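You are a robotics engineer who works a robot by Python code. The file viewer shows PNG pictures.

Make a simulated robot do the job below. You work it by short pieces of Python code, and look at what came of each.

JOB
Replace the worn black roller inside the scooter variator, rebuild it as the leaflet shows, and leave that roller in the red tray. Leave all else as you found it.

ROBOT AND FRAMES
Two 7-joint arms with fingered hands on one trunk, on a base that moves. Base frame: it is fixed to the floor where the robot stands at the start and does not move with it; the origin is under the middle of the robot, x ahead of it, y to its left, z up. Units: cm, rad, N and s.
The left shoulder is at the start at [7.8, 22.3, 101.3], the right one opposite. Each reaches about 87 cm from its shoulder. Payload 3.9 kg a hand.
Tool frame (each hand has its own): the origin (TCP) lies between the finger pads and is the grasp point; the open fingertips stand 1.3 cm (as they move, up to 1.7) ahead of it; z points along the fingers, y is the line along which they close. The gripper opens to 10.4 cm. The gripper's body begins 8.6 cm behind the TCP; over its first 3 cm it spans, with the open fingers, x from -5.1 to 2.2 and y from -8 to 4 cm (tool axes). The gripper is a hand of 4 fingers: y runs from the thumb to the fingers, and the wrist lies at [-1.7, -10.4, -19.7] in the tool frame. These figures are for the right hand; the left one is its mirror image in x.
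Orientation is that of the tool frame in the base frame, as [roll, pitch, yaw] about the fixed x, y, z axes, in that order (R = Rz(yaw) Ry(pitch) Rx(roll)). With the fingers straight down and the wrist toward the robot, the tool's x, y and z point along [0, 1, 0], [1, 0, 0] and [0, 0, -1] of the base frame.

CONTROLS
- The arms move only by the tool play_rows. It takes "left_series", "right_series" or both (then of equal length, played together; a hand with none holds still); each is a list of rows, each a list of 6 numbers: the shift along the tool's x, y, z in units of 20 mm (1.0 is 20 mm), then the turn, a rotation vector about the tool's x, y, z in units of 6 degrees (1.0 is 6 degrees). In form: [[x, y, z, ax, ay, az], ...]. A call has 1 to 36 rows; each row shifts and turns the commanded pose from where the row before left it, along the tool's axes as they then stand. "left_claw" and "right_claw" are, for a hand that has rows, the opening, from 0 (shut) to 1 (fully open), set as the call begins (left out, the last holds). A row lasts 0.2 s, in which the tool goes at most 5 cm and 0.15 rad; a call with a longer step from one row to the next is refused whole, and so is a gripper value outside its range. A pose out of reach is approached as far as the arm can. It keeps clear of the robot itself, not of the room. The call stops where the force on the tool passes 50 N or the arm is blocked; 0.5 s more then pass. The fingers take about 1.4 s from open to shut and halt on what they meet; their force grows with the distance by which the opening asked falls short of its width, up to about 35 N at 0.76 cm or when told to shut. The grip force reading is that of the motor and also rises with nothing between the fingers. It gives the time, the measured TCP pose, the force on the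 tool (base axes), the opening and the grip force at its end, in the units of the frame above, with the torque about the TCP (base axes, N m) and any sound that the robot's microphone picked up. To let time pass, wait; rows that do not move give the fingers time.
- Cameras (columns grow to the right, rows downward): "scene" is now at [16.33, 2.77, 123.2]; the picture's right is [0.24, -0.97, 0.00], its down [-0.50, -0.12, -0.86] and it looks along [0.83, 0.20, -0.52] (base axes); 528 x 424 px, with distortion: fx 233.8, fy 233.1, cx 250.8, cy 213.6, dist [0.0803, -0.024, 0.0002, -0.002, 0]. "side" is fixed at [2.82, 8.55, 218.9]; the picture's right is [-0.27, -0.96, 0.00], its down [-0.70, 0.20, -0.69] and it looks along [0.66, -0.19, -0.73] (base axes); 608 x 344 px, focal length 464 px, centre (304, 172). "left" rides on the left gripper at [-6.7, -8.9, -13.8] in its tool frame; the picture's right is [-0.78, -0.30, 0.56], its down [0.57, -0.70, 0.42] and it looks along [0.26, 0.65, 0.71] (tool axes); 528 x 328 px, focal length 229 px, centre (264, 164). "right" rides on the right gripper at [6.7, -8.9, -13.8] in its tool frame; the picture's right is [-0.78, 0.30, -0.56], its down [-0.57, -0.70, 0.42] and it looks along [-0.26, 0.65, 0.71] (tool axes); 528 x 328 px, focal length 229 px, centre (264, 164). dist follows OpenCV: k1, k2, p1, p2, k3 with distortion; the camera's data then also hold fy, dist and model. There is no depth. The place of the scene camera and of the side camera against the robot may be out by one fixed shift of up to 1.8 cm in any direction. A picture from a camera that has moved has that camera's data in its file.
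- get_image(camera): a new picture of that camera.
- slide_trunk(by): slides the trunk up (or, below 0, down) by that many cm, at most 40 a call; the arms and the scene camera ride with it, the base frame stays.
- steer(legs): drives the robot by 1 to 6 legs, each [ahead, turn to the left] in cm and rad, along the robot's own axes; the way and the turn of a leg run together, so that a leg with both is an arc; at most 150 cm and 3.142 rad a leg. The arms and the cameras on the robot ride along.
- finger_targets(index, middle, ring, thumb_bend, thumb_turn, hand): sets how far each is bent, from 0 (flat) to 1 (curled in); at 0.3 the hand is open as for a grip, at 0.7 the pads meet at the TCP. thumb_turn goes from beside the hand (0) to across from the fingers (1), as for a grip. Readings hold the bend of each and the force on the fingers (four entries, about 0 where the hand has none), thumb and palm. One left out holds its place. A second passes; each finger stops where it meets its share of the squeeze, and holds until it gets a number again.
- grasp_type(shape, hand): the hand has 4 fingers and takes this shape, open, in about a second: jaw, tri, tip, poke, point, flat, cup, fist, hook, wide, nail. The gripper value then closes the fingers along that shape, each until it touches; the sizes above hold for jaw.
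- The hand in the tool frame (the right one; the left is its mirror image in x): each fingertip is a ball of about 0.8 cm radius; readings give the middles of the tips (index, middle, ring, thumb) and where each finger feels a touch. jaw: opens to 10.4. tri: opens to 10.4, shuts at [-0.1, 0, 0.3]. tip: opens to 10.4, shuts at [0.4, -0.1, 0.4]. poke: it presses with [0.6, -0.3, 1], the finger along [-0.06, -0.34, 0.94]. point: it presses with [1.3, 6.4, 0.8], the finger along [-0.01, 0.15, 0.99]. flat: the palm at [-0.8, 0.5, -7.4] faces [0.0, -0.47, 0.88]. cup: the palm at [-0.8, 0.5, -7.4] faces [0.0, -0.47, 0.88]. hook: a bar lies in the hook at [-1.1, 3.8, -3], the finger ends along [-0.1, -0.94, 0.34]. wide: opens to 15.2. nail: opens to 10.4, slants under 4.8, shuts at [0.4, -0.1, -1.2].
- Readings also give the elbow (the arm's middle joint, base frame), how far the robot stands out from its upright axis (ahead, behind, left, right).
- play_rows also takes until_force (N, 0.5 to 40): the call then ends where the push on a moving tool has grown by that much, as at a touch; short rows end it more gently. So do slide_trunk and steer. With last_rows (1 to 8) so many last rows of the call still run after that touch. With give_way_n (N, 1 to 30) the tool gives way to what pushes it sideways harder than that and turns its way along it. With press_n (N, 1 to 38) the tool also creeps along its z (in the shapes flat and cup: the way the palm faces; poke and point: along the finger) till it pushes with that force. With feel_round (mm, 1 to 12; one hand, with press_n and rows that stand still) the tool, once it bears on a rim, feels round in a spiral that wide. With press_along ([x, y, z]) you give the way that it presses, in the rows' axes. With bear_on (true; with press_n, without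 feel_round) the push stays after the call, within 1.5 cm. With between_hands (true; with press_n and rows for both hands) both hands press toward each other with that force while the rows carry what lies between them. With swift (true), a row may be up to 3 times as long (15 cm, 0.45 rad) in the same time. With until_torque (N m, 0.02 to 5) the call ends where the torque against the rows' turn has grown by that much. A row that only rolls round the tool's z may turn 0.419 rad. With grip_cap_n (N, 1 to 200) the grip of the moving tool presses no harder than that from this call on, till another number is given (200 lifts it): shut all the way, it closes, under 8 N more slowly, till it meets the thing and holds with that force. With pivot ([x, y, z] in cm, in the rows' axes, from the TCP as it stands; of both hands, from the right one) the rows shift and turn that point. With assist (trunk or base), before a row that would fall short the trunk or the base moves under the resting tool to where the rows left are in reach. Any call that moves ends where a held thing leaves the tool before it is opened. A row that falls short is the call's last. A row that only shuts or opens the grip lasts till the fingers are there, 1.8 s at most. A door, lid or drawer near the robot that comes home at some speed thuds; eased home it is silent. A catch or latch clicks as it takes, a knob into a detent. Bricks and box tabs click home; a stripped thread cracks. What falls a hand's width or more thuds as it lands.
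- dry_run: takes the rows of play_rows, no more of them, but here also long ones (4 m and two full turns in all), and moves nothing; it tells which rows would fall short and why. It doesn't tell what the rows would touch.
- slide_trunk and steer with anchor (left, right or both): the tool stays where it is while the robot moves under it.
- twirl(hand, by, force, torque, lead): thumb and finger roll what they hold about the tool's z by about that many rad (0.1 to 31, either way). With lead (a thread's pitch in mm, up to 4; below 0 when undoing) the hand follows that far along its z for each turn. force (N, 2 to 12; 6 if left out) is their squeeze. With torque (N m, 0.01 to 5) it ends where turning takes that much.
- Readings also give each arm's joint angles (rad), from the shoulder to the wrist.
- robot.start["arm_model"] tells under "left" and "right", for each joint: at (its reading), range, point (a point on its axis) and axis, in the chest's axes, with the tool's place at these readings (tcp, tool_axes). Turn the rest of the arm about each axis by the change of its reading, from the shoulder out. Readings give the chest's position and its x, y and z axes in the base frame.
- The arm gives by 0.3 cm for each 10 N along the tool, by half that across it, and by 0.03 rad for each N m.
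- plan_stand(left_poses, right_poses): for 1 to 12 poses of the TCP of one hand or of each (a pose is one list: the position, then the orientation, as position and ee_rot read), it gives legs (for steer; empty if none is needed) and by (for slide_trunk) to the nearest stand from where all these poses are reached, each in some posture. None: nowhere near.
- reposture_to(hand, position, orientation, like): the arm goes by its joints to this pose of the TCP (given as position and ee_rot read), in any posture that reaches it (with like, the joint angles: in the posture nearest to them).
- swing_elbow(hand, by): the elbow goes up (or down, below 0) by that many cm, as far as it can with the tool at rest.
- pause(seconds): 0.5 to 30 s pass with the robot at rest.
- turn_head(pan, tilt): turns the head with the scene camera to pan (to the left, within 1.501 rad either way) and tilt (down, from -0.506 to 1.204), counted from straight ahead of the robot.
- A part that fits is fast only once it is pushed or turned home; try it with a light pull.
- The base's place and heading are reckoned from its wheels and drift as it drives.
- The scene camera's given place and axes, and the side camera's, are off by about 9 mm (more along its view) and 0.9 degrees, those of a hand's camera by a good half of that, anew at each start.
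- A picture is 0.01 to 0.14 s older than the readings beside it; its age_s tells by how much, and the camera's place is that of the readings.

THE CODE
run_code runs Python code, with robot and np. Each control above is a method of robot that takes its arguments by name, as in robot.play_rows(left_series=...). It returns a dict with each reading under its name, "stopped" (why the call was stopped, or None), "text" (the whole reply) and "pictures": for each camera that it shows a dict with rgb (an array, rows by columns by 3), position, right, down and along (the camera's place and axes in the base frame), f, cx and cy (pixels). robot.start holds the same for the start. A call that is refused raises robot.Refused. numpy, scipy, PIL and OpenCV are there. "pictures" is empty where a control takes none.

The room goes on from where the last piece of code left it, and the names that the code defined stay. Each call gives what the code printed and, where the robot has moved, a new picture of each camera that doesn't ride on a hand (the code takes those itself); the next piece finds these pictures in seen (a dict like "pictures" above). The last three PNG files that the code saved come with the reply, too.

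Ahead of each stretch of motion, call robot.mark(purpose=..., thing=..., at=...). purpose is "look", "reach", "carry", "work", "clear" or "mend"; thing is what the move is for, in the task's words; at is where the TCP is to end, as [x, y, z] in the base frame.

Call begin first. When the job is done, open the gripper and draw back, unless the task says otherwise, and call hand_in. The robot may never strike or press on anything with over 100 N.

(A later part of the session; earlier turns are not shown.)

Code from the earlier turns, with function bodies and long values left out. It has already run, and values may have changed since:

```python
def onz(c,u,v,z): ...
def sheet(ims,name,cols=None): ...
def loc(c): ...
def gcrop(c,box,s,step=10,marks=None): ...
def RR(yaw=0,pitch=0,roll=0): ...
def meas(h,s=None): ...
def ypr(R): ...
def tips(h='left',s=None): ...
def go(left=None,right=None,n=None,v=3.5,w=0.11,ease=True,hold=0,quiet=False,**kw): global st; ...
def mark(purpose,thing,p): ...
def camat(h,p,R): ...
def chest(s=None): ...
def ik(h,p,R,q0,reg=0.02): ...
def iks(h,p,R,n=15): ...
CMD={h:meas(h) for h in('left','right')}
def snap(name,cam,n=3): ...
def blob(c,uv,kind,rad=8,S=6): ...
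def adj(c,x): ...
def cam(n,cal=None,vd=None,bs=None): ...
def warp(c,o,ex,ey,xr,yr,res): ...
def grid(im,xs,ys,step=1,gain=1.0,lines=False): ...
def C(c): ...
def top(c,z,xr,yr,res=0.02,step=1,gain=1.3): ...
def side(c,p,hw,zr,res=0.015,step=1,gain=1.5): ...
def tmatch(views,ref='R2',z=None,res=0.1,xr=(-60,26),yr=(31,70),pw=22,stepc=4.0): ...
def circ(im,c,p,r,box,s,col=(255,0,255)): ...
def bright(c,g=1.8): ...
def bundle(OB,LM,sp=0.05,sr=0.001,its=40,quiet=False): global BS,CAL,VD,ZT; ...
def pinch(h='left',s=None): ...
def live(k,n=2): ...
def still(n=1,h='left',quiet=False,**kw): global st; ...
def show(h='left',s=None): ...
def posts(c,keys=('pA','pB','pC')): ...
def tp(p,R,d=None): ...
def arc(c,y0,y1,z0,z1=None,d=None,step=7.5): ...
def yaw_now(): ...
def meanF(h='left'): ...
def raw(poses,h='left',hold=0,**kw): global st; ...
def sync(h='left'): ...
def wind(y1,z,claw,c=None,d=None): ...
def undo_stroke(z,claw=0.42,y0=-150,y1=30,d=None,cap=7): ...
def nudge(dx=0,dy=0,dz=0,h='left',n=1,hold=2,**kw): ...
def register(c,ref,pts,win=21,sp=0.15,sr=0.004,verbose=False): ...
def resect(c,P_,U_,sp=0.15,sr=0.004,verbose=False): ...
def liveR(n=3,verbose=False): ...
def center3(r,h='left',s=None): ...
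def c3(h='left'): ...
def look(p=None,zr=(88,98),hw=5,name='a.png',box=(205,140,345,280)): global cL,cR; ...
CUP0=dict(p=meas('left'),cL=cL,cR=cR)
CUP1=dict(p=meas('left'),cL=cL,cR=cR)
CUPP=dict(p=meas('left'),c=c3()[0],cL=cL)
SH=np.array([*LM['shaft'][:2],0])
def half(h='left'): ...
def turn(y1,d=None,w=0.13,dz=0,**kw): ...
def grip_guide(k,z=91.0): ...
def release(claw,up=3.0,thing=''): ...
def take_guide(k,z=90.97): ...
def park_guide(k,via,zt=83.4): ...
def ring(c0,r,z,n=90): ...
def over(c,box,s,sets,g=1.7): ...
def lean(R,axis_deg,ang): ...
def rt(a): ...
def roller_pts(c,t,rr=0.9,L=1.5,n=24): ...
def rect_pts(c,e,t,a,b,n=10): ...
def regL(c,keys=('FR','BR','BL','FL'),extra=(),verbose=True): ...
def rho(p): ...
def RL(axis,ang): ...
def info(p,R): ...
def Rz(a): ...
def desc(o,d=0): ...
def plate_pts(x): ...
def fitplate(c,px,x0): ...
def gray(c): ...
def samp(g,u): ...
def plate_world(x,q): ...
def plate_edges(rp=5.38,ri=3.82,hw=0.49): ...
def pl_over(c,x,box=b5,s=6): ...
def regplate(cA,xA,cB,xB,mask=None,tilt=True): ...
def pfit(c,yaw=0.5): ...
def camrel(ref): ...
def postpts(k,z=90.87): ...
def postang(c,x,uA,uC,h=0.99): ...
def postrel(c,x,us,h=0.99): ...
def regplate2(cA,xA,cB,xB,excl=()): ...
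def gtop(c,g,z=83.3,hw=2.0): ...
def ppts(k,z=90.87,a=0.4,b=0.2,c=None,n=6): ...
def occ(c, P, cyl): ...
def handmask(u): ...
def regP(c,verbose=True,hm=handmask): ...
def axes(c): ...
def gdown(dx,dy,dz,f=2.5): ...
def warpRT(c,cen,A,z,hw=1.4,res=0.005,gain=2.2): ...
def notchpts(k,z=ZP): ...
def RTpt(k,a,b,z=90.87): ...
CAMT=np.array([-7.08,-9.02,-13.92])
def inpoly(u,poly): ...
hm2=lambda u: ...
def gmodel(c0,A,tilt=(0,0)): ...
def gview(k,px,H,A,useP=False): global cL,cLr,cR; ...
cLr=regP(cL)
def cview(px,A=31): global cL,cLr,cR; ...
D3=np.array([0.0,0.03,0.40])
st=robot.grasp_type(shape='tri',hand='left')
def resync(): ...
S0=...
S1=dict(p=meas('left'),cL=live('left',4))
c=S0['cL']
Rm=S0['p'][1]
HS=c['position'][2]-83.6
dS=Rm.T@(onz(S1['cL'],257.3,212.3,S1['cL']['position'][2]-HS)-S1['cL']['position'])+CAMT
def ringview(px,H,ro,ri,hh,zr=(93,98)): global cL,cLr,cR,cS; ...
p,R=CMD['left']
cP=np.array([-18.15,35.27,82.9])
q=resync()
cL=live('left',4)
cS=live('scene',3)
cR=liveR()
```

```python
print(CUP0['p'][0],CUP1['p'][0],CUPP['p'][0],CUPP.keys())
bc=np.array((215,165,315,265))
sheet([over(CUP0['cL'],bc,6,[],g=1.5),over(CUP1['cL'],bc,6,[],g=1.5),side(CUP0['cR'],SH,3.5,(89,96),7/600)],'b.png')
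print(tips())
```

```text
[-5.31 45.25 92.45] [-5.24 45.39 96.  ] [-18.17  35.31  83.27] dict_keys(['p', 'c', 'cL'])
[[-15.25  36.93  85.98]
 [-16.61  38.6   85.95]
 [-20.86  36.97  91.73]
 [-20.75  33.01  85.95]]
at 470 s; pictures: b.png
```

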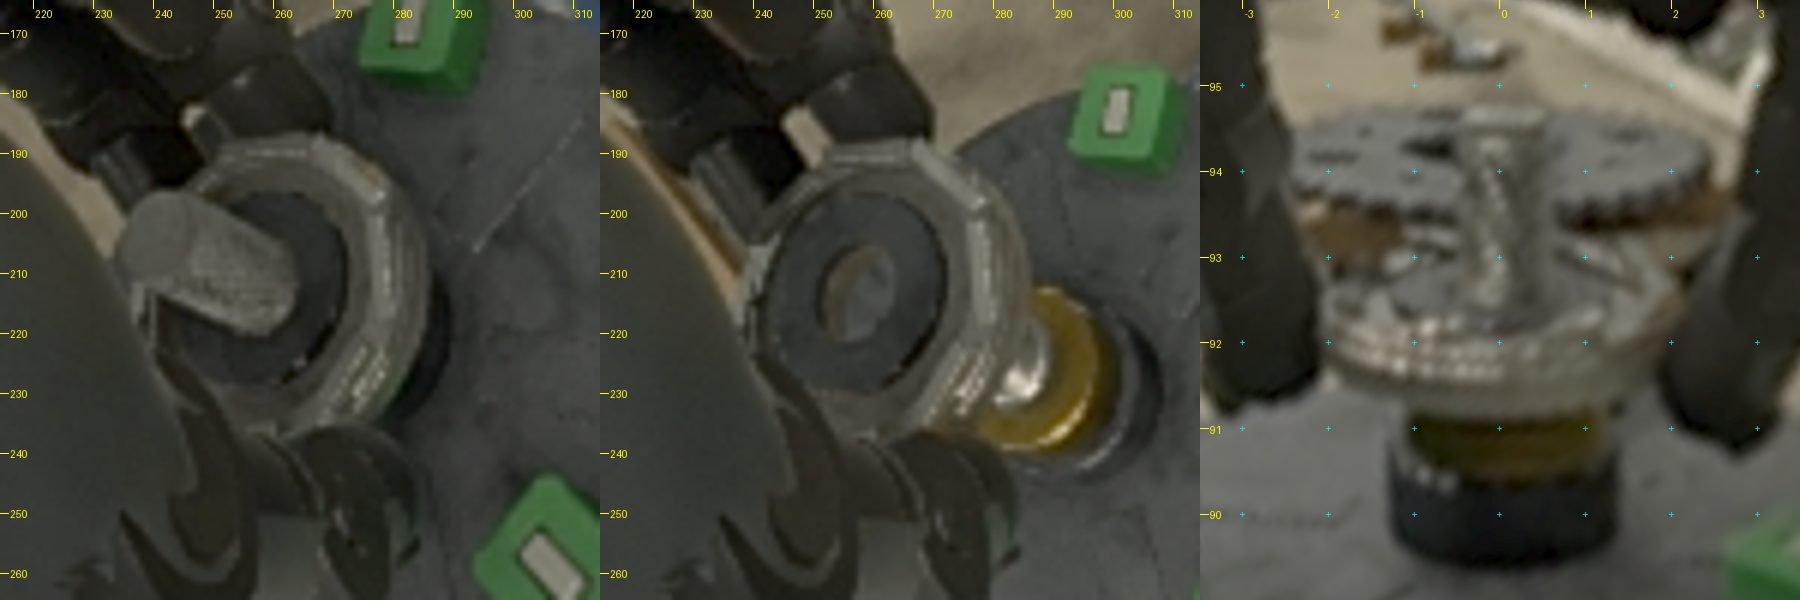

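```python
p,R=CMD['left']
go(left=[(np.r_[p[:2]+[0.06,-0.03],83.3],R)],v=1.3,hold=1,until_force=3)
if not st['stopped']:
    still(1,left_claw=0.0,grip_cap_n=6);print(tips(),c3(),st['left_touch'])
    C0=dict(p=meas('left'),cL=live('left',4),cR=liveR())
    p,R=CMD['left'];mark('carry','toothed cup and washer',np.r_[SH[:2],92.45])
    go(left=[(p+[0,0,2.0],R)],v=0.8,hold=1);print(c3(),st['left_touch'])
    C1=dict(p=meas('left'),cL=live('left',4),cR=liveR())
    sheet([over(C0['cL'],bc,6,[],g=1.5),over(C1['cL'],bc,6,[],g=1.5),side(C1['cR'],cP,3.5,(81.5,88.5),7/600)],'a.png')
```

```text
left t 471.4 p [-18.23  35.31  83.28] ypr [-45.02   0.26  -0.23] c-m [ 0.05 -0.05  0.02] F [-0.51  0.25  0.5 ] M [-0.04  0.04  0.02] w 4.89 g 0.0 ff [0.0, 0.0, 0.0, 0.1, 0.4, 0.1] pinch [-18.03  34.83  82.91] stop None
left t 472.9 p [-18.22  35.3   83.27] ypr [-45.02   0.26  -0.23] c-m [ 0.05 -0.04  0.03] F [ 0.44 -0.06 -0.1 ] M [-0.01  0.03  0.03] w 3.58 g 5.1 ff [2.4, 1.7, 0.0, 0.0, 5.2, 0.1] pinch [-17.94  34.94  82.89] stop None
[[-15.7   36.5   82.83]
 [-17.21  37.94  82.96]
 [-20.85  36.93  89.11]
 [-20.17  33.38  82.96]] (array([-18.23,  35.36,  82.91]), np.float64(1.9741633681417128)) [[-0.81, 2.03, 0.37], [0.77, 1.89, 0.37], None, [-0.15, -2.32, 0.53]]
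left t 474.1 p [-18.35  35.41  85.27] ypr [-45.02   0.26  -0.11] c-m [ 0.17 -0.15  0.03] F [-0.19 -0.38  0.1 ] M [ 0.01 -0.01  0.02] w 3.46 g 6.0 ff [2.7, 2.7, 0.0, 0.0, 5.1, 0.0] pinch [-18.06  35.05  84.89] stop None
(array([-18.23,  35.29,  84.89]), np.float64(1.943246549181486)) [[-0.73, 1.96, 0.37], [0.83, 1.83, 0.43], None, [-0.02, -2.0, 0.38]]
at 474 s; pictures: scene, side, a.png
```

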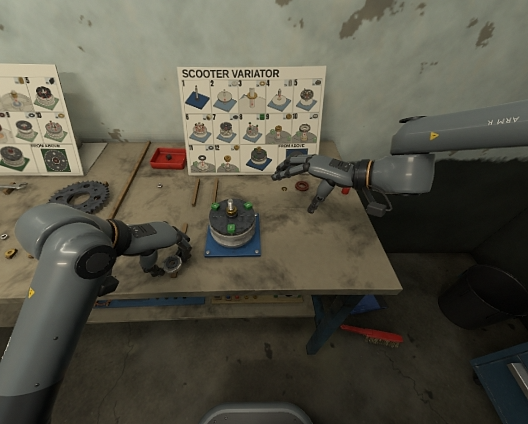

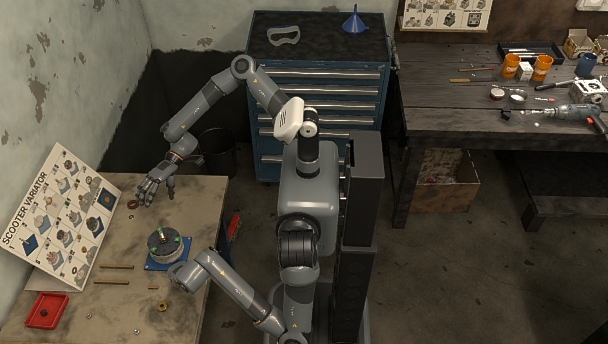

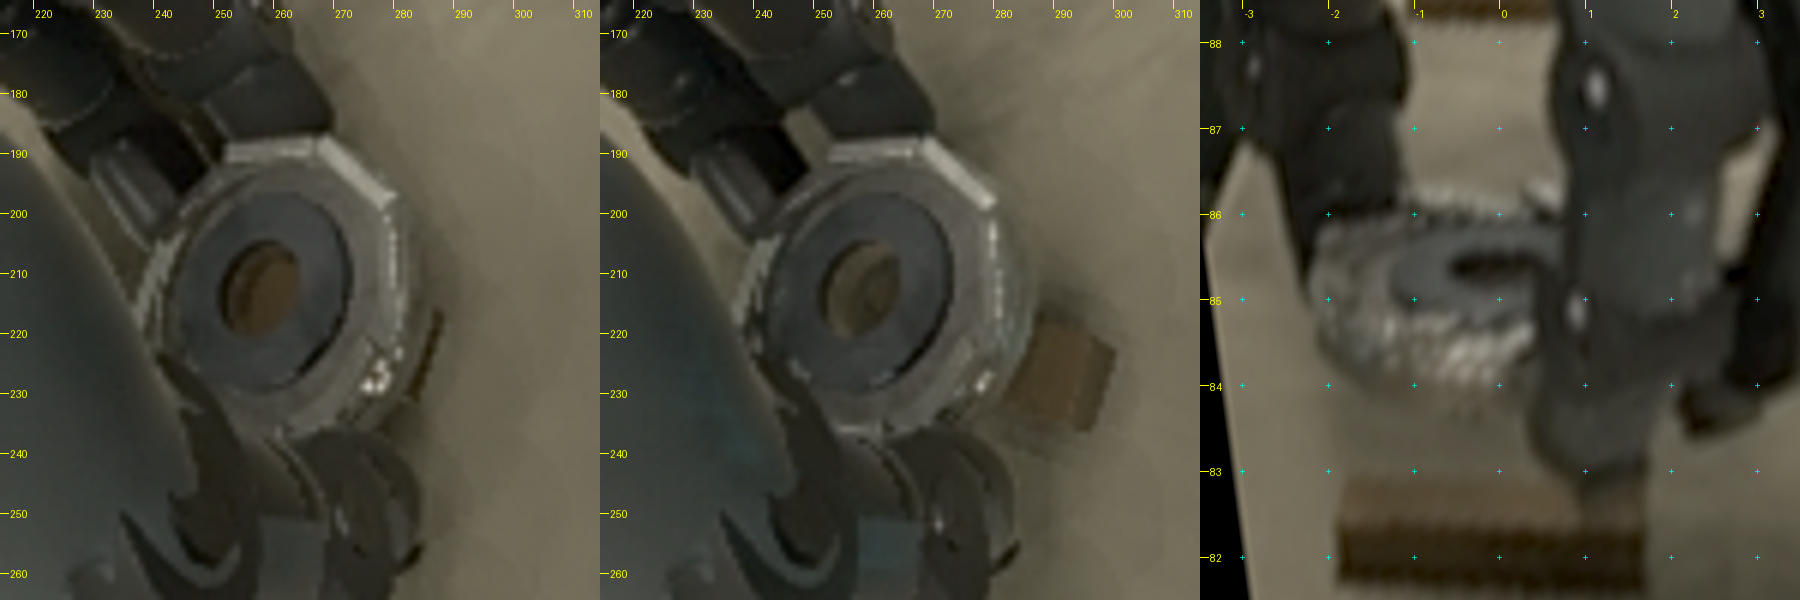

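```python
c=C0['cL'];Rm=C1['p'][1];HW=c['position'][2]-83.36
dW=Rm.T@(onz(C1['cL'],257.8,212.7,C1['cL']['position'][2]-HW)-C1['cL']['position'])+CAMT;print(dW,HW)
R=RR(-20);resync()
go(left=[tp([-17.6,35.8,91],RR(-42),dW),tp([-13,39.3,96.0],RR(-31),dW),tp([-6.2,44.5,97.0],R,dW),tp([SH[0],SH[1],96.05],R,dW)],v=2.5,hold=2)
h=ringview((257.8,212.7),HW,1.3,0.62,0.0)
```

```text
[ 0.03 -0.01 -0.01] 13.886446207227536
left t 477.2 p [-5.33 45.33 96.06] ypr [-20.1    0.26  -0.4 ] c-m [ 0.13 -0.05 -0.02] F [ 0.51  0.07 -0.8 ] M [-0.01  0.01  0.  ] w 3.45 g 6.0 ff [2.7, 2.8, 0.1, 0.0, 5.2, 0.0] pinch [-4.92 45.12 95.68] stop None
regP n 7692 shift [ 0.01 -0.03  0.04] rot [-0.   -0.1   0.01] cc 0.88
hole [-5.29 45.35 96.2 ] [-0.06  0.06] [ 0.38  0.11 -0.6 ]
at 477 s; pictures: scene, side, a.png
```

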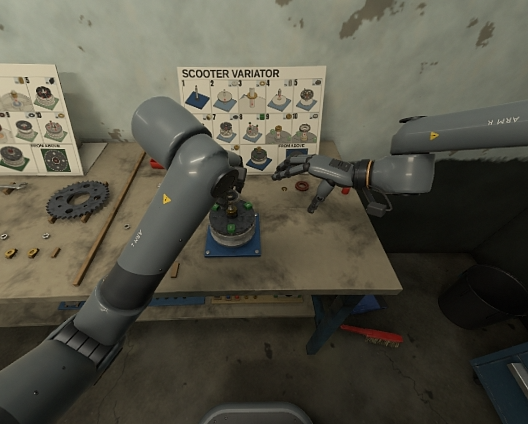

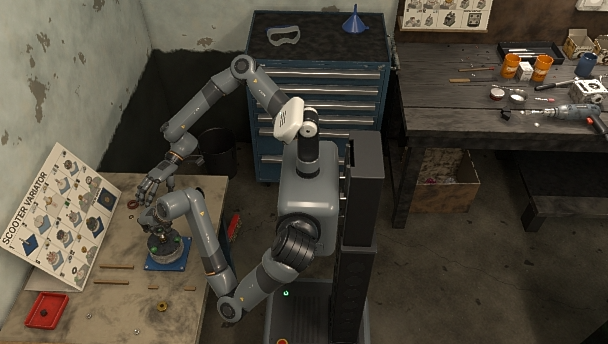

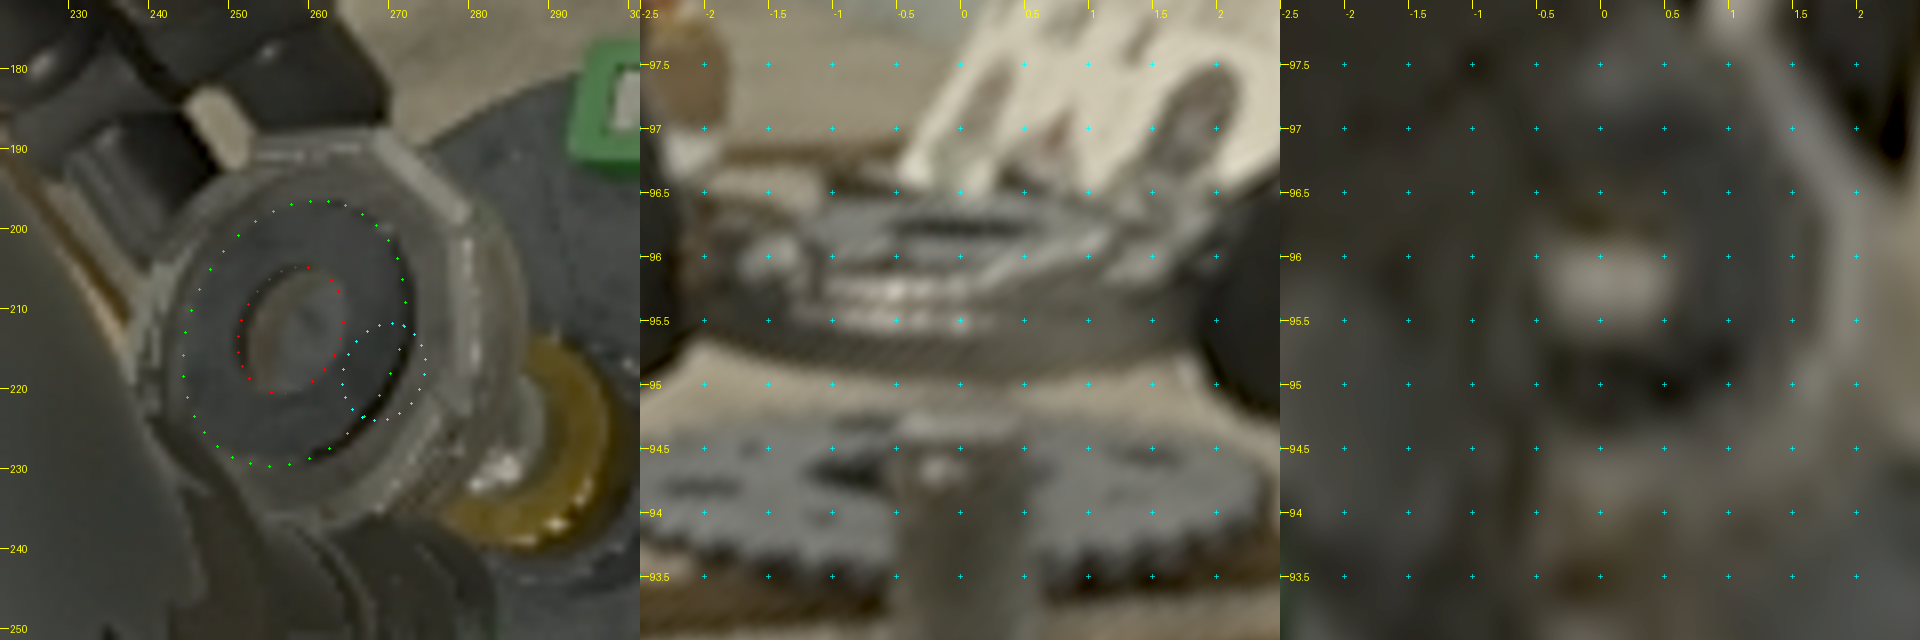

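```python
p,R=CMD['left'];q=p+[0.0,-0.02,0]
go(left=[(q+[0,0,-0.4],R),(q+[0,0,-3.68],R)],v=0.4,hold=2,until_force=3)
if st['stopped']: CMD['left']=(np.r_[q[:2],meas('left')[0][2]],R)
h=ringview((257.8,212.7),HW,1.3,0.62,0.0,zr=(90,95));print(c3())
sheet([side(cR,SH,3.5,(89,96),7/700),side(CUP0['cR'],SH,3.5,(89,96),7/700)],'b.png')
```

```text
left t 480.2 p [-5.23 45.39 92.56] ypr [-20.1    0.26  -0.52] c-m [ 0.04 -0.13 -0.2 ] F [ 0.22 -0.35  0.5 ] M [0.03 0.01 0.02] w 3.47 g 6.1 ff [3.0, 3.1, 0.1, 0.0, 5.3, 0.0] pinch [-4.82 45.18 92.18] stop None
regP n 5253 shift [0.21 0.03 0.08] rot [-0.24 -0.22  0.11] cc 0.85
hole [-5.31 45.35 92.65] [-0.09  0.07] [-0.56  0.57  0.28]
(array([-5.2 , 45.41, 92.17]), np.float64(1.962552145908951))
at 480 s; pictures: scene, side, a.png, b.png
```

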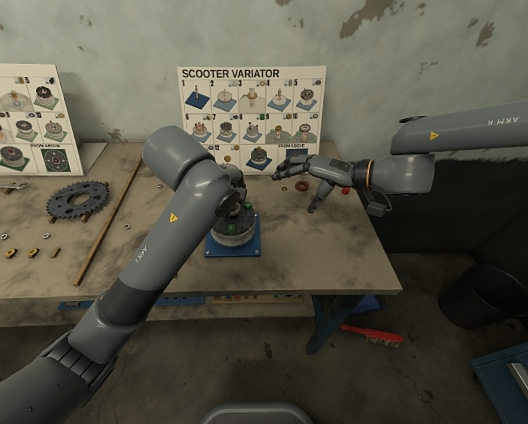

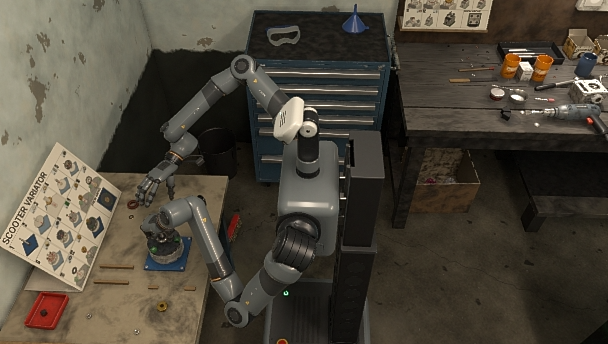

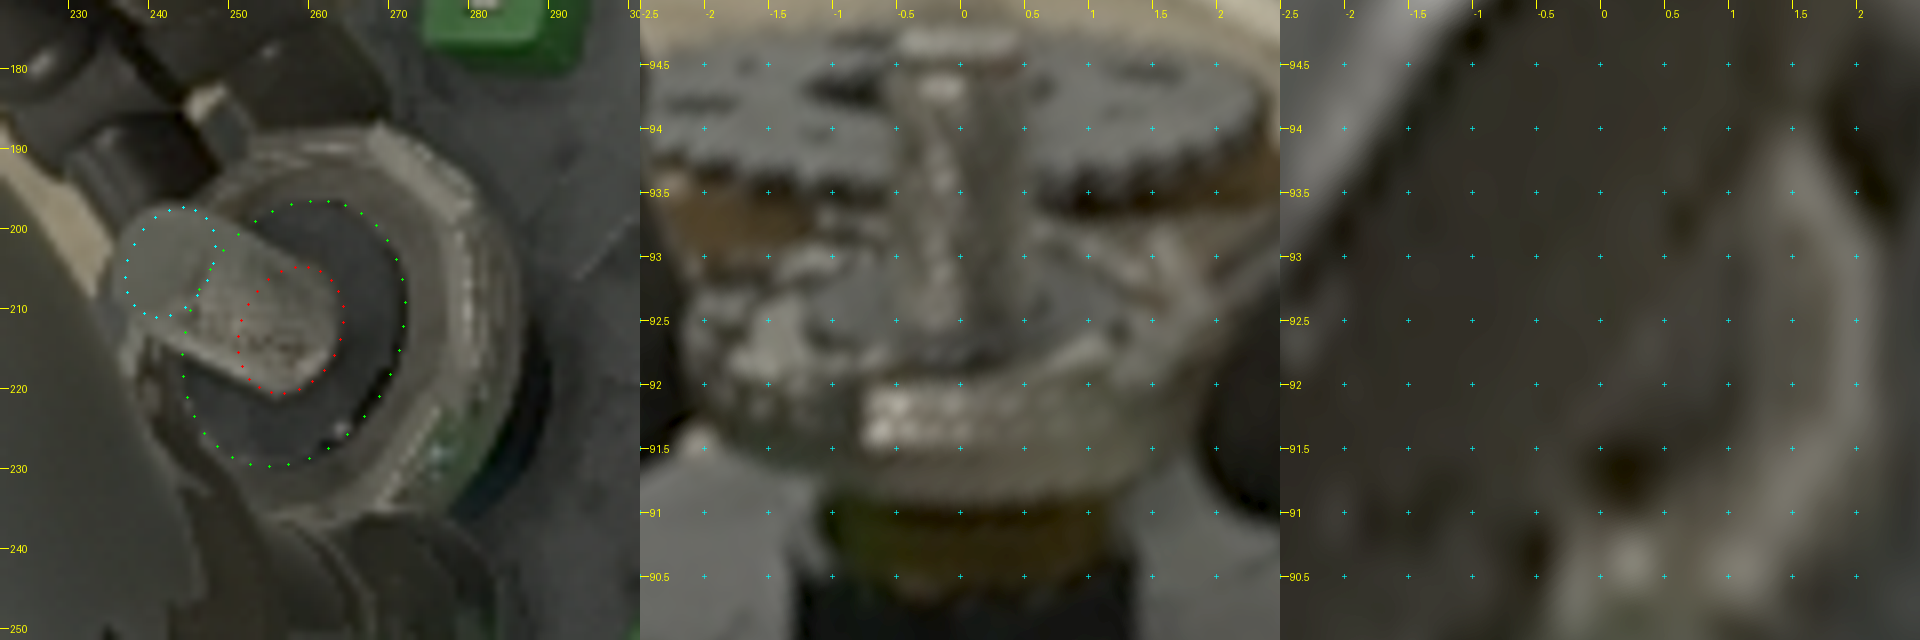

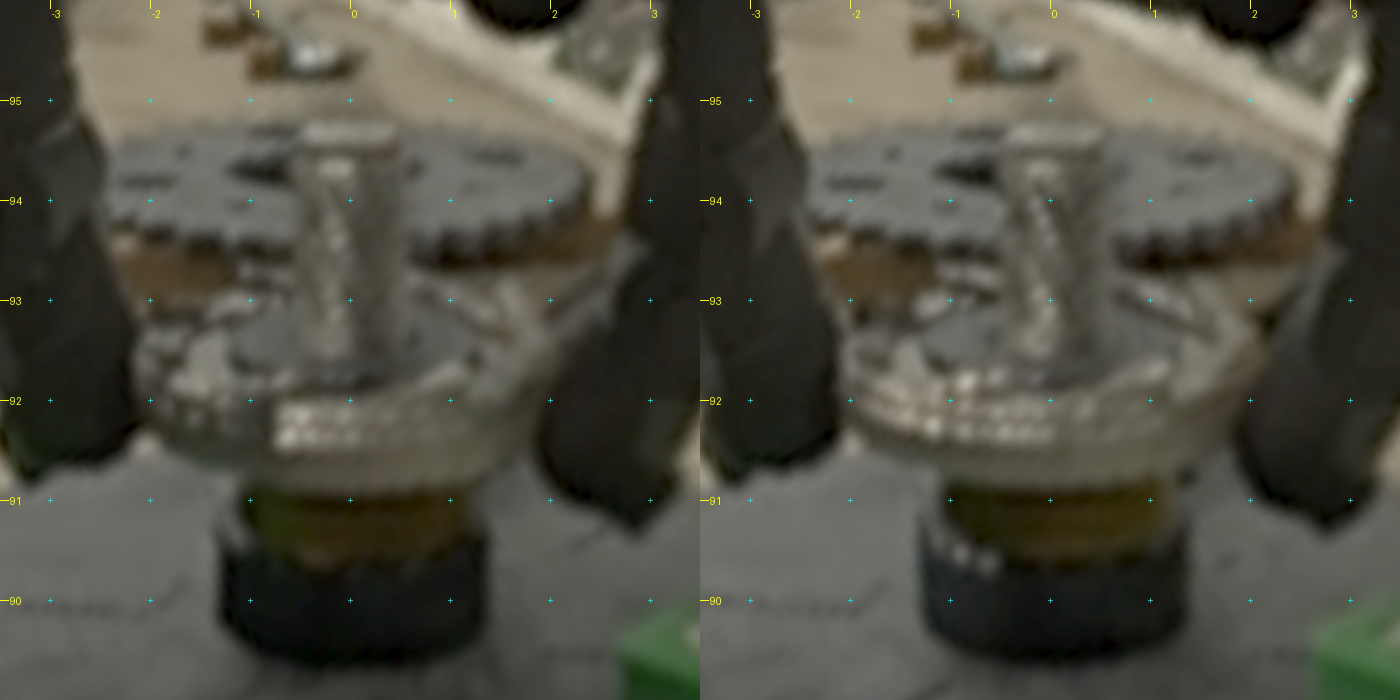

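```python
p,R=CMD['left'];mark('clear','toothed cup and washer',p+[0,0,5])
go(left=[(p,R)],n=1,left_claw=0.5,quiet=True);print(st['stopped'])
go(left=[(p+[0,0,2],R),(p+[-0.4,-0.1,4.6],R)],v=2.3,quiet=True);print(st['stopped'])
cW=live('left',3);cWR=liveR()
nP=np.array([-25.15,42.1,83.3])
mark('reach','top nut',tp(nP,RR(-20),D3)[0])
go(left=[tp([-13,44,96.3],RR(-20),D3),tp(nP+[1.5,0.3,8],RR(-20),D3),tp(nP+[0,0,3],RR(-20),D3)],v=3.2,left_claw=0.42,hold=1)
q=resync();print(q,CMD['left'][0],c3());print(tips())
cL=live('left',4);cS=live('scene',3);cR=liveR()
sheet([gtop(cL,nP,z=83.75,hw=3),over(cL,np.array((235,175,335,275)),6.4,[],g=1.5),side(cR,nP,3,(80.5,86.5),6/640)],'a.png')
sheet([over(cW,np.array((235,165,345,275)),6,[],g=1.5),side(cWR,SH,3.5,(89,96),7/660)],'b.png')
```

```text
None
None
left t 485.1 p [-25.07  42.11  86.74] ypr [-20.1    0.38  -0.52] c-m [-0.09 -0.04 -0.04] F [ 0.31  0.32 -0.7 ] M [-0.03  0.01  0.  ] w 4.42 g 0.1 ff [0.0, 0.0, 0.0, 0.0, 0.0, 0.0] pinch [-24.65  41.88  86.39] stop None
[-25.07  42.19  86.69] [-25.1   42.13  86.71] (array([-24.99,  42.07,  86.38]), np.float64(2.335117296014026))
[[-23.18  44.63  86.36]
 [-25.1   45.2   86.36]
 [-28.22  42.49  92.1 ]
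 [-26.12  39.14  86.43]]
at 485 s; pictures: scene, side, a.png, b.png
```

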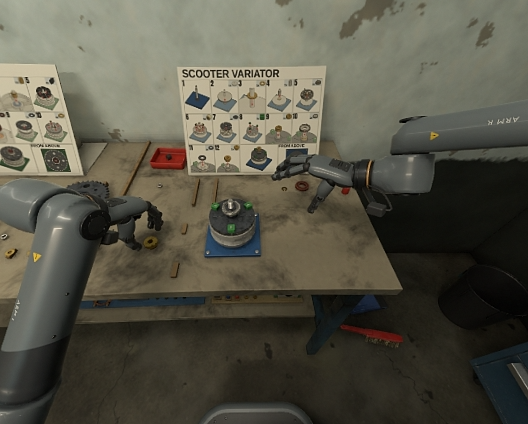

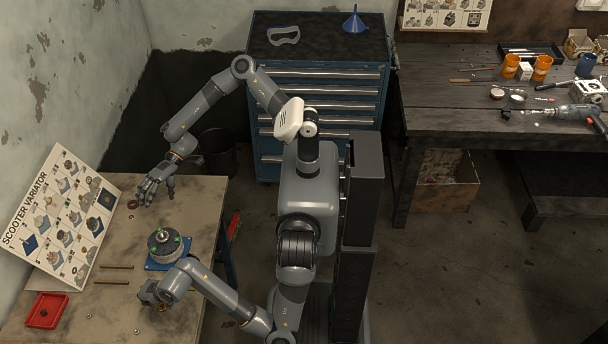

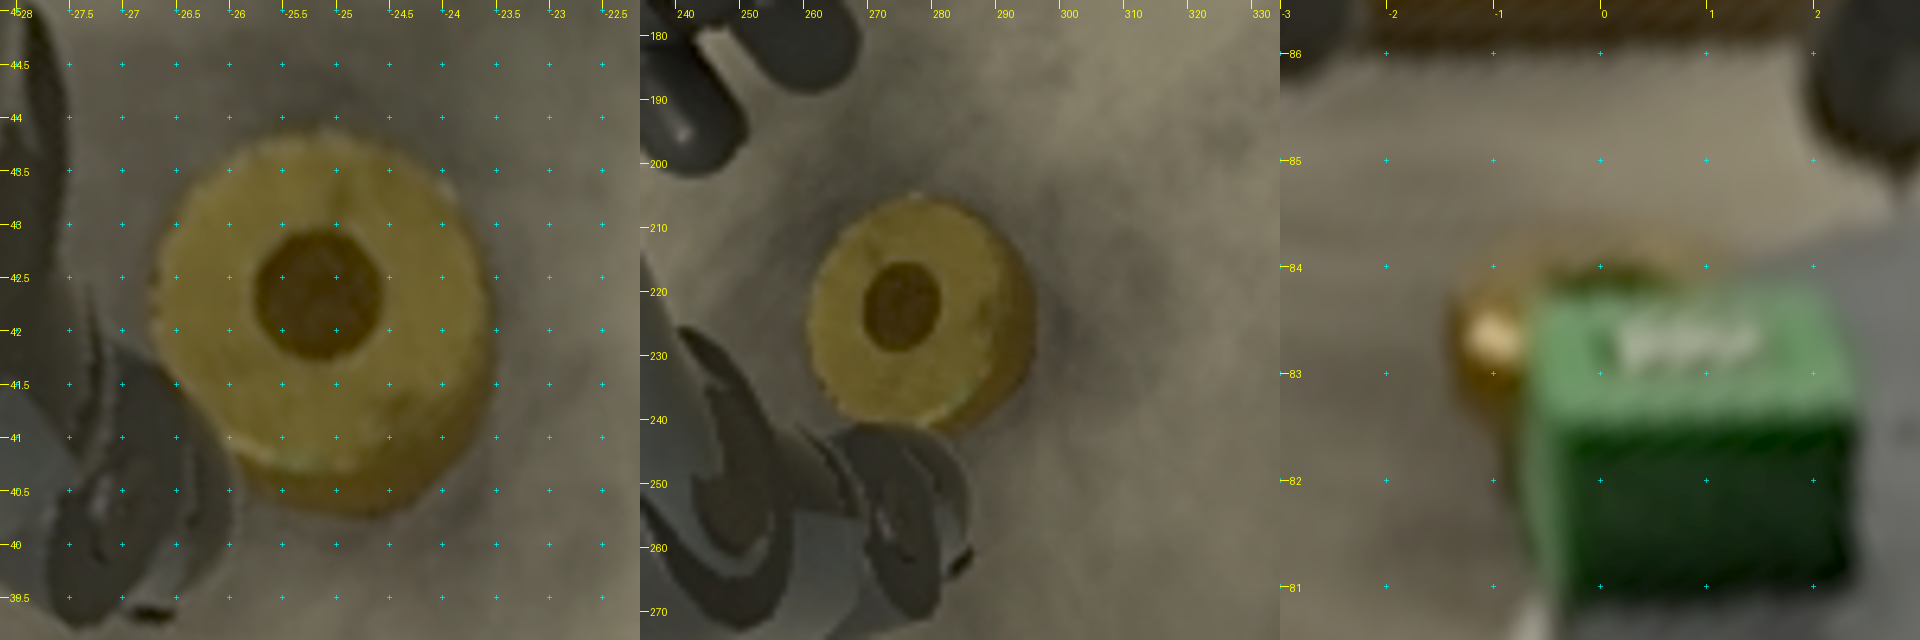

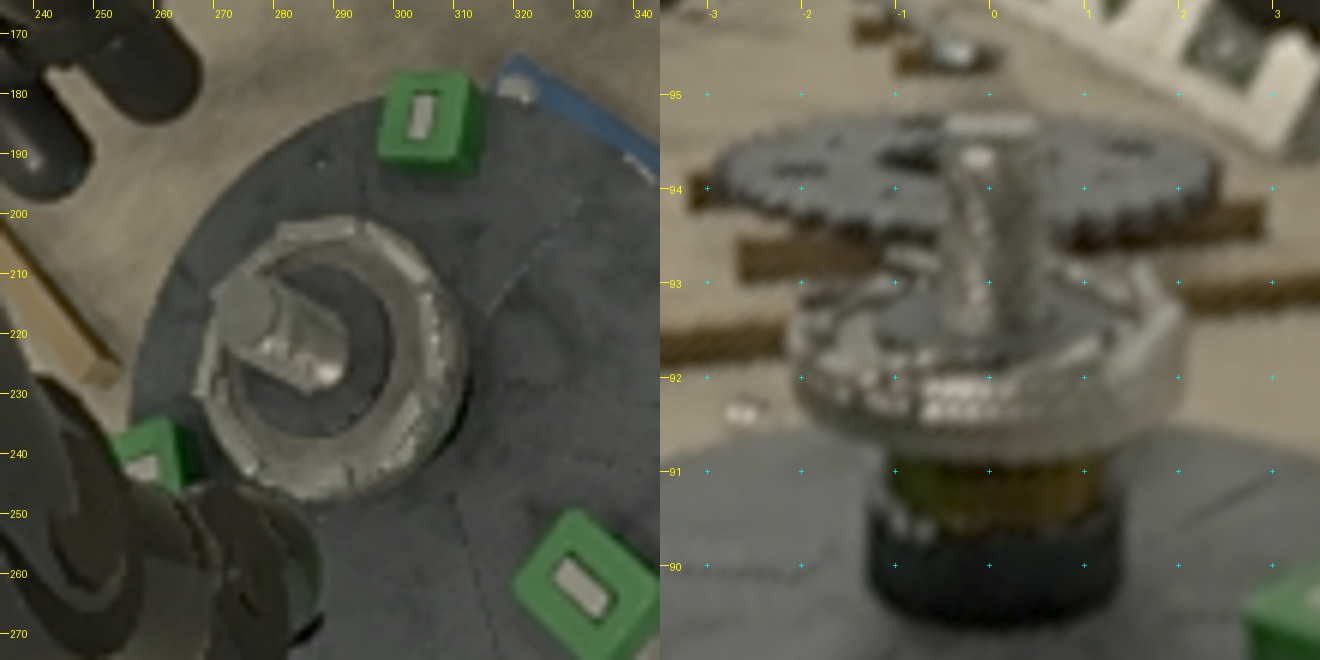

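```python
go(left=[tp([-25.19,42.21,83.33],RR(-20),D3)],v=1.3,hold=1,until_force=3)
if not st['stopped']:
    still(1,left_claw=0.0,grip_cap_n=7);print(tips(),c3(),st['left_touch'])
    N0=dict(p=meas('left'),cL=live('left',4),cR=liveR())
    p,R=CMD['left'];mark('carry','top nut',np.r_[SH[:2],95.5])
    go(left=[(p+[0,0,2.5],R)],v=1.0,hold=1);print(c3(),st['left_touch'])
    N1=dict(p=meas('left'),cL=live('left',4),cR=liveR())
    sheet([over(N0['cL'],bc,6,[],g=1.5),over(N1['cL'],bc,6,[],g=1.5),side(N1['cR'],nP,3.5,(81.5,88.5),7/600)],'a.png')
```

```text
left t 486.7 p [-25.25  42.15  83.69] ypr [-20.1    0.21  -0.52] c-m [0.05 0.03 0.04] F [ 0.59  1.05 -0.5 ] M [ 0.   -0.01  0.02] w 4.42 g 0.1 ff [0.1, 0.0, 0.0, 0.1, 0.1, 0.0] pinch [-24.83  41.93  83.34] stop None
left t 488.2 p [-25.26  42.13  83.7 ] ypr [-20.1    0.21  -0.52] c-m [0.06 0.05 0.03] F [-0.42  0.6   0.7 ] M [ 0.01 -0.02  0.  ] w 2.44 g 6.9 ff [3.4, 3.4, 0.1, 0.1, 6.2, 0.0] pinch [-24.84  41.9   83.36] stop None
[[-23.66  43.72  83.35]
 [-25.58  44.39  83.35]
 [-28.32  42.53  89.4 ]
 [-26.01  40.08  83.38]] (array([-25.28,  42.18,  83.36]), np.float64(1.4311442636465588)) [[-0.52, 1.56, 0.43], [0.8, 1.48, 0.36], None, [-0.1, -1.6, 0.32]]
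left t 489.2 p [-25.25  42.14  86.15] ypr [-20.1    0.21  -0.52] c-m [0.05 0.04 0.08] F [-0.35  0.41 -0.8 ] M [ 0.   -0.01 -0.02] w 2.35 g 7.0 ff [3.5, 3.9, 0.0, 0.0, 7.1, 0.1] pinch [-24.95  41.91  85.81] stop None
(array([-25.3 ,  42.13,  85.79]), np.float64(1.3499390100159954)) [[-0.62, 1.44, 0.35], [0.71, 1.43, 0.38], None, [0.06, -1.53, 0.23]]
at 489 s; pictures: scene, side, a.png
```

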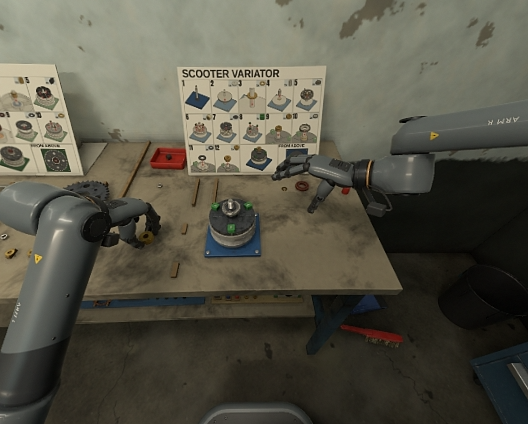

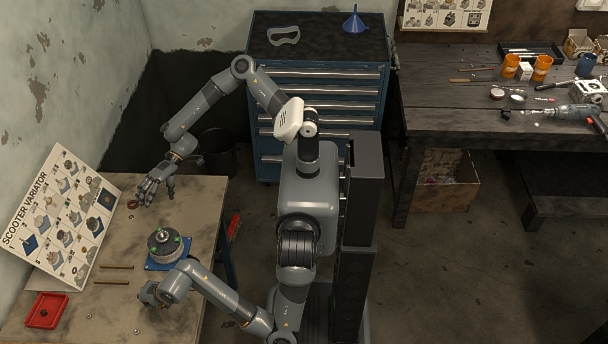

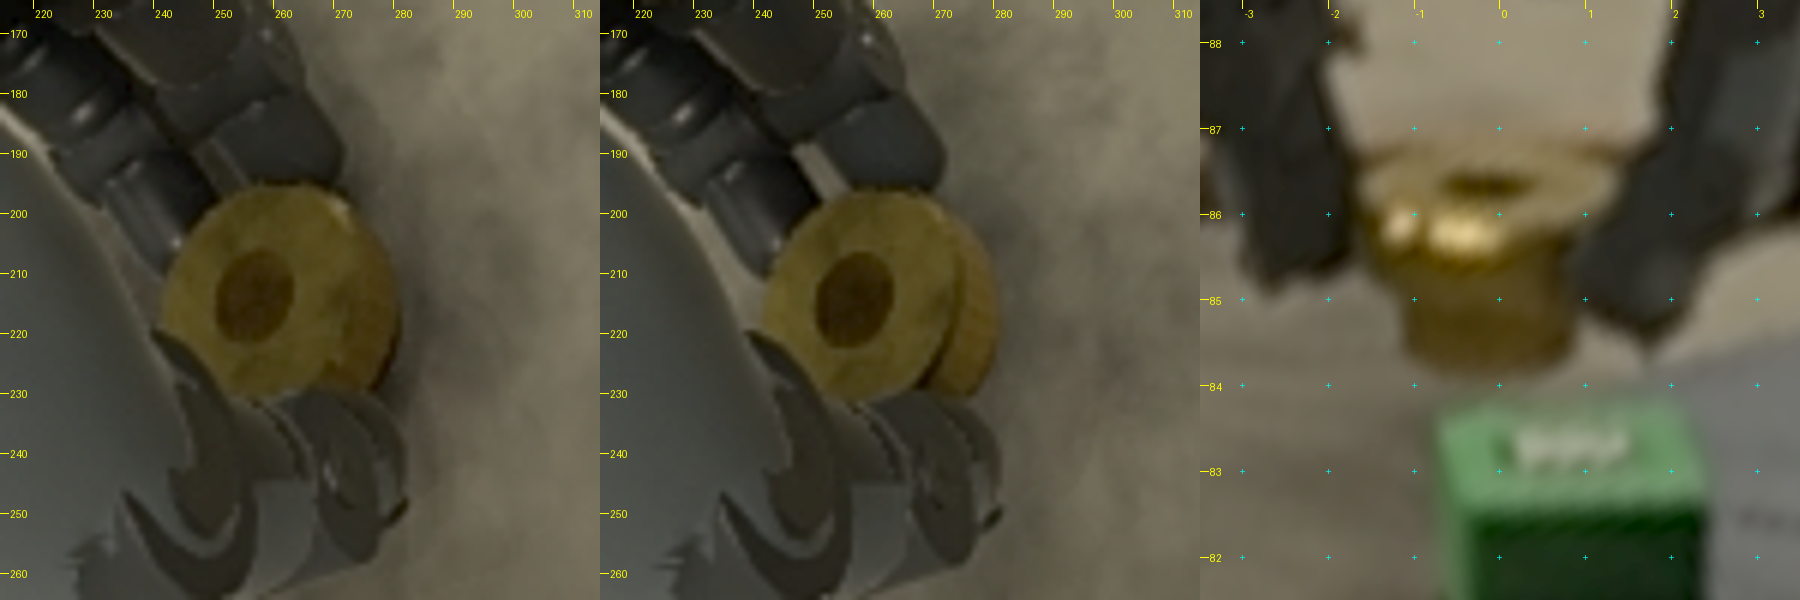

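```python
c=N0['cL'];Rm=N1['p'][1];HN=c['position'][2]-83.8
dN=Rm.T@(onz(N1['cL'],256.8,214.2,N1['cL']['position'][2]-HN)-N1['cL']['position'])+CAMT;print(dN,HN)
R=RR(30);resync()
go(left=[tp([-23.5,42.4,92],RR(-12),dN),tp([-15,43.7,97.2],RR(8),dN),tp([-6.4,45.1,98.0],RR(28),dN),tp([SH[0],SH[1],97.1],R,dN)],v=2.8,hold=2)
h=ringview((256.8,214.2),HN,1.55,0.6,1.05,zr=(93.5,98.5))
```

```text
[ 0.1  -0.1  -0.09] 13.858058071888053
left t 492.0 p [-5.31 45.58 97.09] ypr [29.87 -0.03 -0.46] c-m [ 0.12 -0.16 -0.08] F [ 0.85  0.29 -0.8 ] M [0.02 0.02 0.02] w 2.36 g 6.6 ff [3.8, 3.2, 0.0, 0.1, 6.6, 0.0] pinch [-4.88 45.66 96.74] stop None
regP n 7944 shift [-0.08  0.08  0.04] rot [ 0.02 -0.02  0.12] cc 0.63
hole [-5.42 45.4  97.23] [-0.2   0.11] [ 0.32 -0.24 -0.65]
at 492 s; pictures: scene, side, a.png
```

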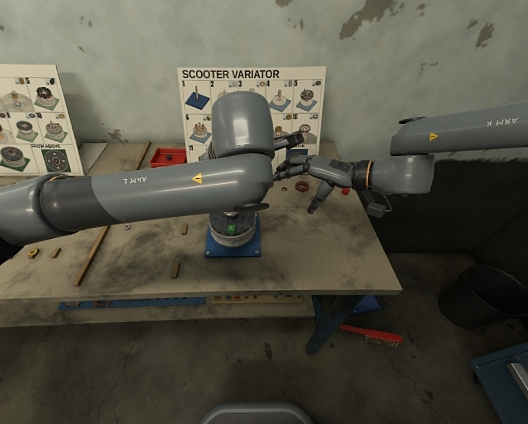

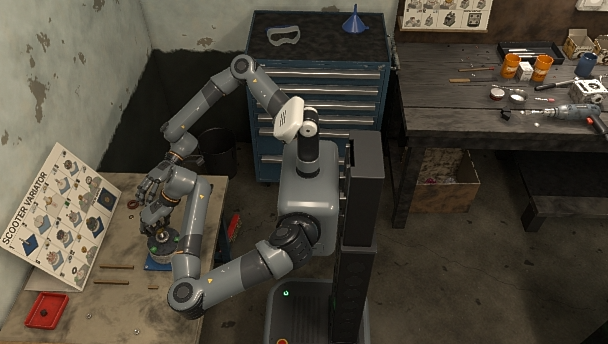

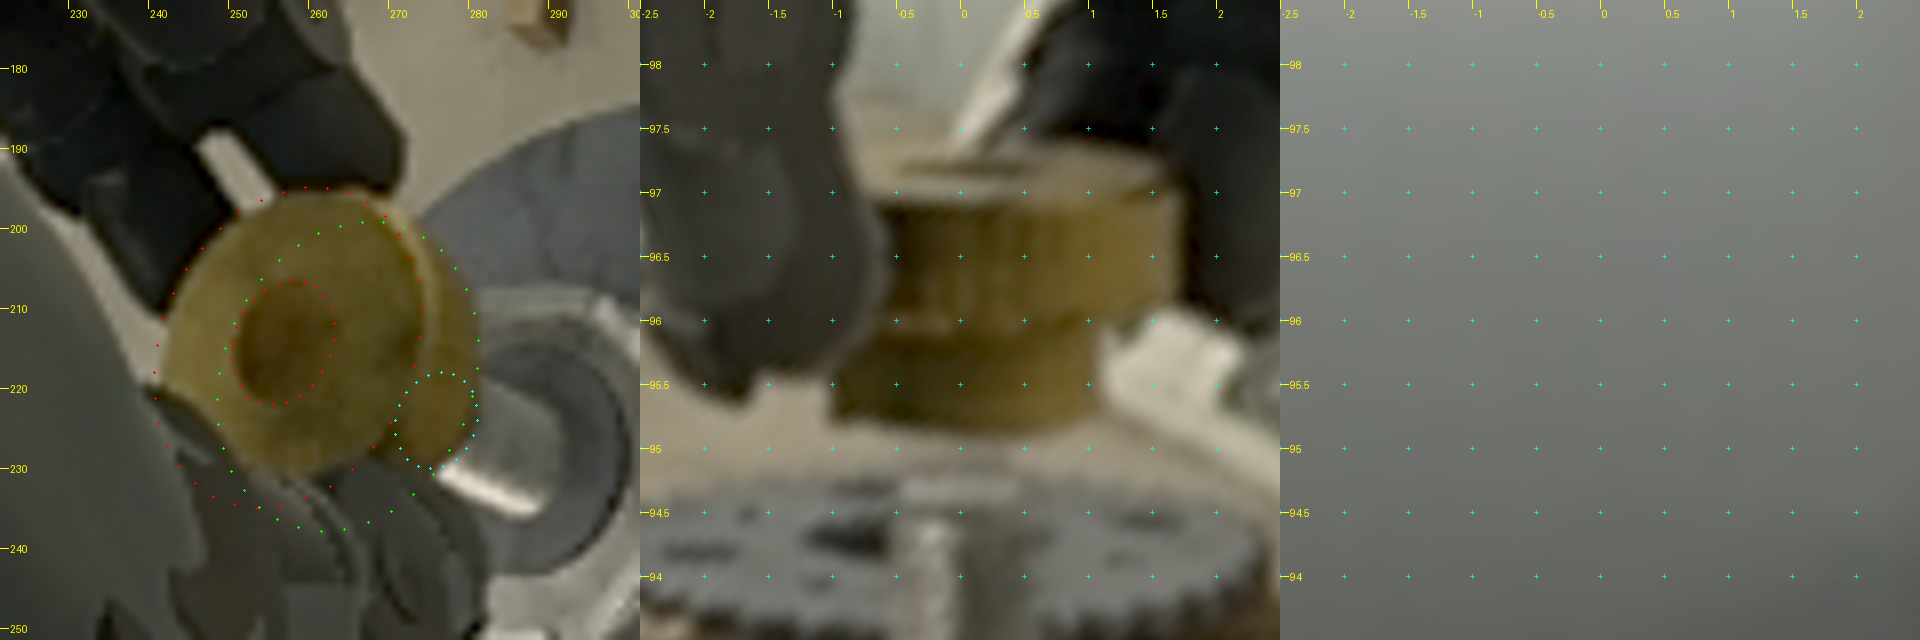

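```python
cs=regL(cL,keys=('FR','FL','BR','BL'))
for cc_ in(cL,cLr,cs):
    h=onz(cc_,257.5,214.3,97.2);print(h[:2]-SH[:2],cc_['position'][2]-HN)
sets=[(ring(SH,1.3,92.6,40),(255,0,0)),(ring(SH,0.6,92.6,24),(0,255,255)),(ring(h,0.6,97.2,24),(0,255,0))]
sheet([over(cs,np.array((235,185,325,265)),10,sets,g=1.6),gcrop(bright(cL,1.5),(200,60,500,328),3)],'a.png')
```

```text
reg n 2 shift [-0.05  0.02 -0.06] rot [ 0.03 -0.01  0.09] res 0.09
[-0.03  0.02] 97.18987852114041
[-0.15  0.11] 97.23086585632522
[-0.04  0.02] 97.13482420542044
at 492 s; pictures: a.png
```

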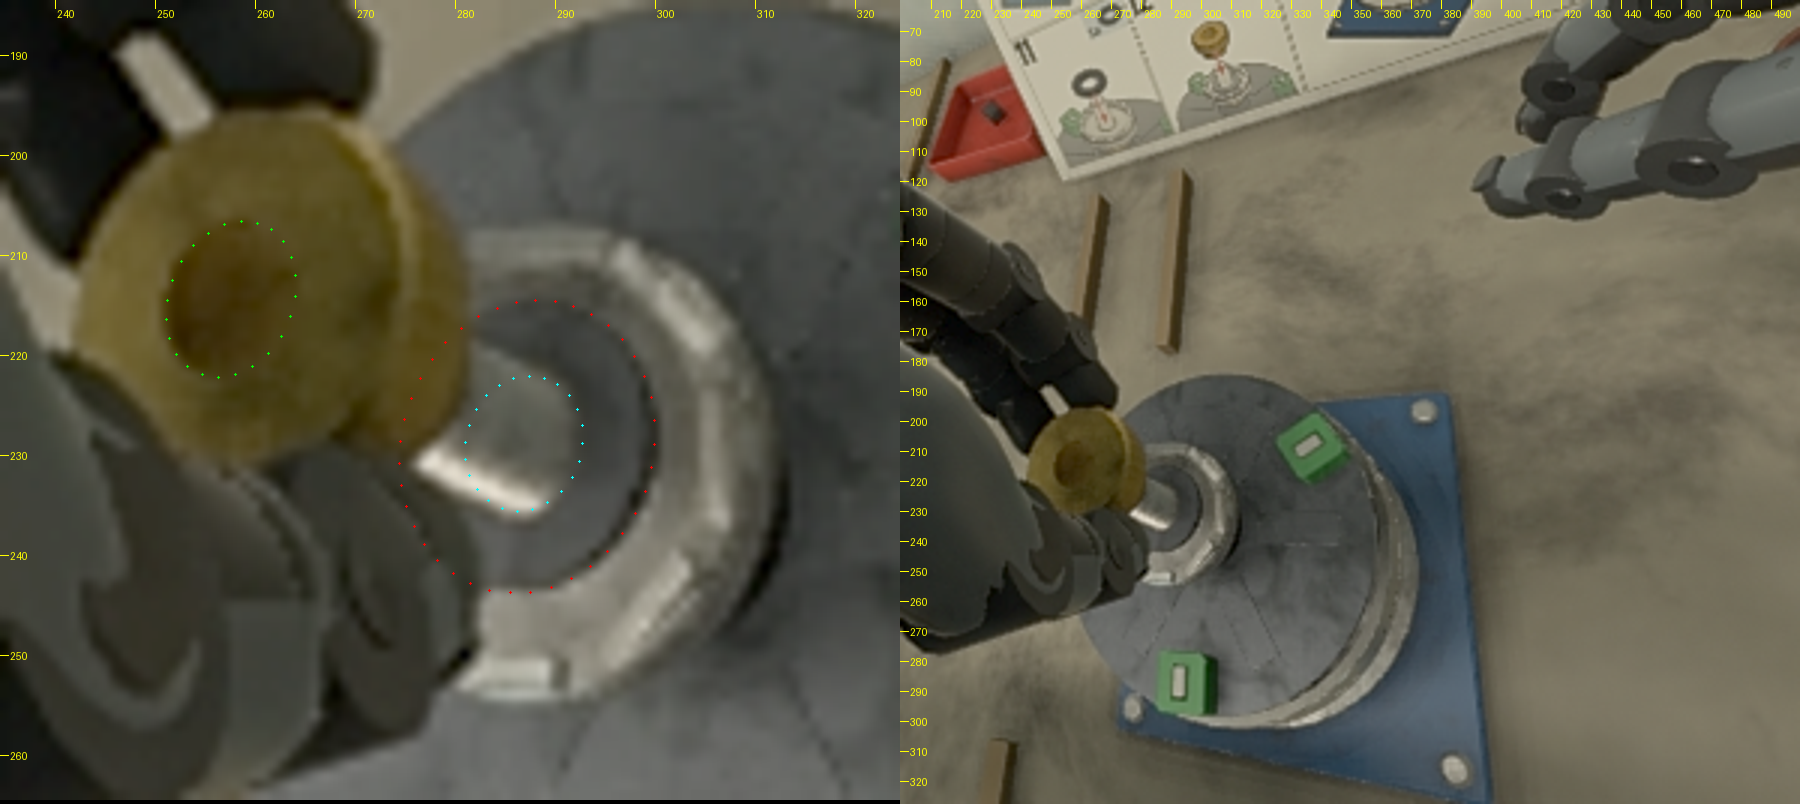

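```python
p,R=CMD['left'];q=p+[0.01,-0.03,0]
go(left=[(q+[0,0,-0.35],R),(q+[0,0,-2.4],R)],v=0.35,hold=2,until_force=3)
if st['stopped']: CMD['left']=(np.r_[q[:2],meas('left')[0][2]],R)
def nutview(name='a.png'):
    global cL,cR
    cL=live('left',4);cR=liveR(4)
    sheet([over(cL,np.array((222,172,312,262)),7,[],g=1.6),side(cR,SH,3,(91.5,97.5),6/630,step=0.5)],name)
nutview();print(c3(),st['text'][-300:])
```

```text
left t 494.4 p [-5.23 45.37 95.06] ypr [29.76 -0.03 -0.57] c-m [0. 0. 0.] F [ 0.1 -0.6  0.4] M [0.02 0.01 0.  ] w 2.36 g 7.3 ff [4.2, 3.4, 0.0, 0.0, 7.1, 0.1] pinch [-4.73 45.45 94.69] stop stopped in row 9 (left hand): the force on the tool changed by as much as was asked; the commanded pose now lies on the row's line, as far along as the tool got
    ["stopped in row 9 (left hand): the force on the tool changed by as much as was asked; the commanded pose now lies on the row's line, as far along as the tool got"]
(array([-5.24, 45.29, 94.68]), np.float64(1.3704422959810312)) 2.77]
chest axes: [[0.3239, 0.9461, -0.0002], [-0.9461, 0.3239, 0.0001], [0.0002, 0.0002, 1.0]]
head pan, tilt: [0.0, 0.85]
stops so far: 1
stopped in row 9 (left hand): the force on the tool changed by as much as was asked; the commanded pose now lies on the row's line, as far along as the tool got
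at 494 s; pictures: scene, side, a.png
```

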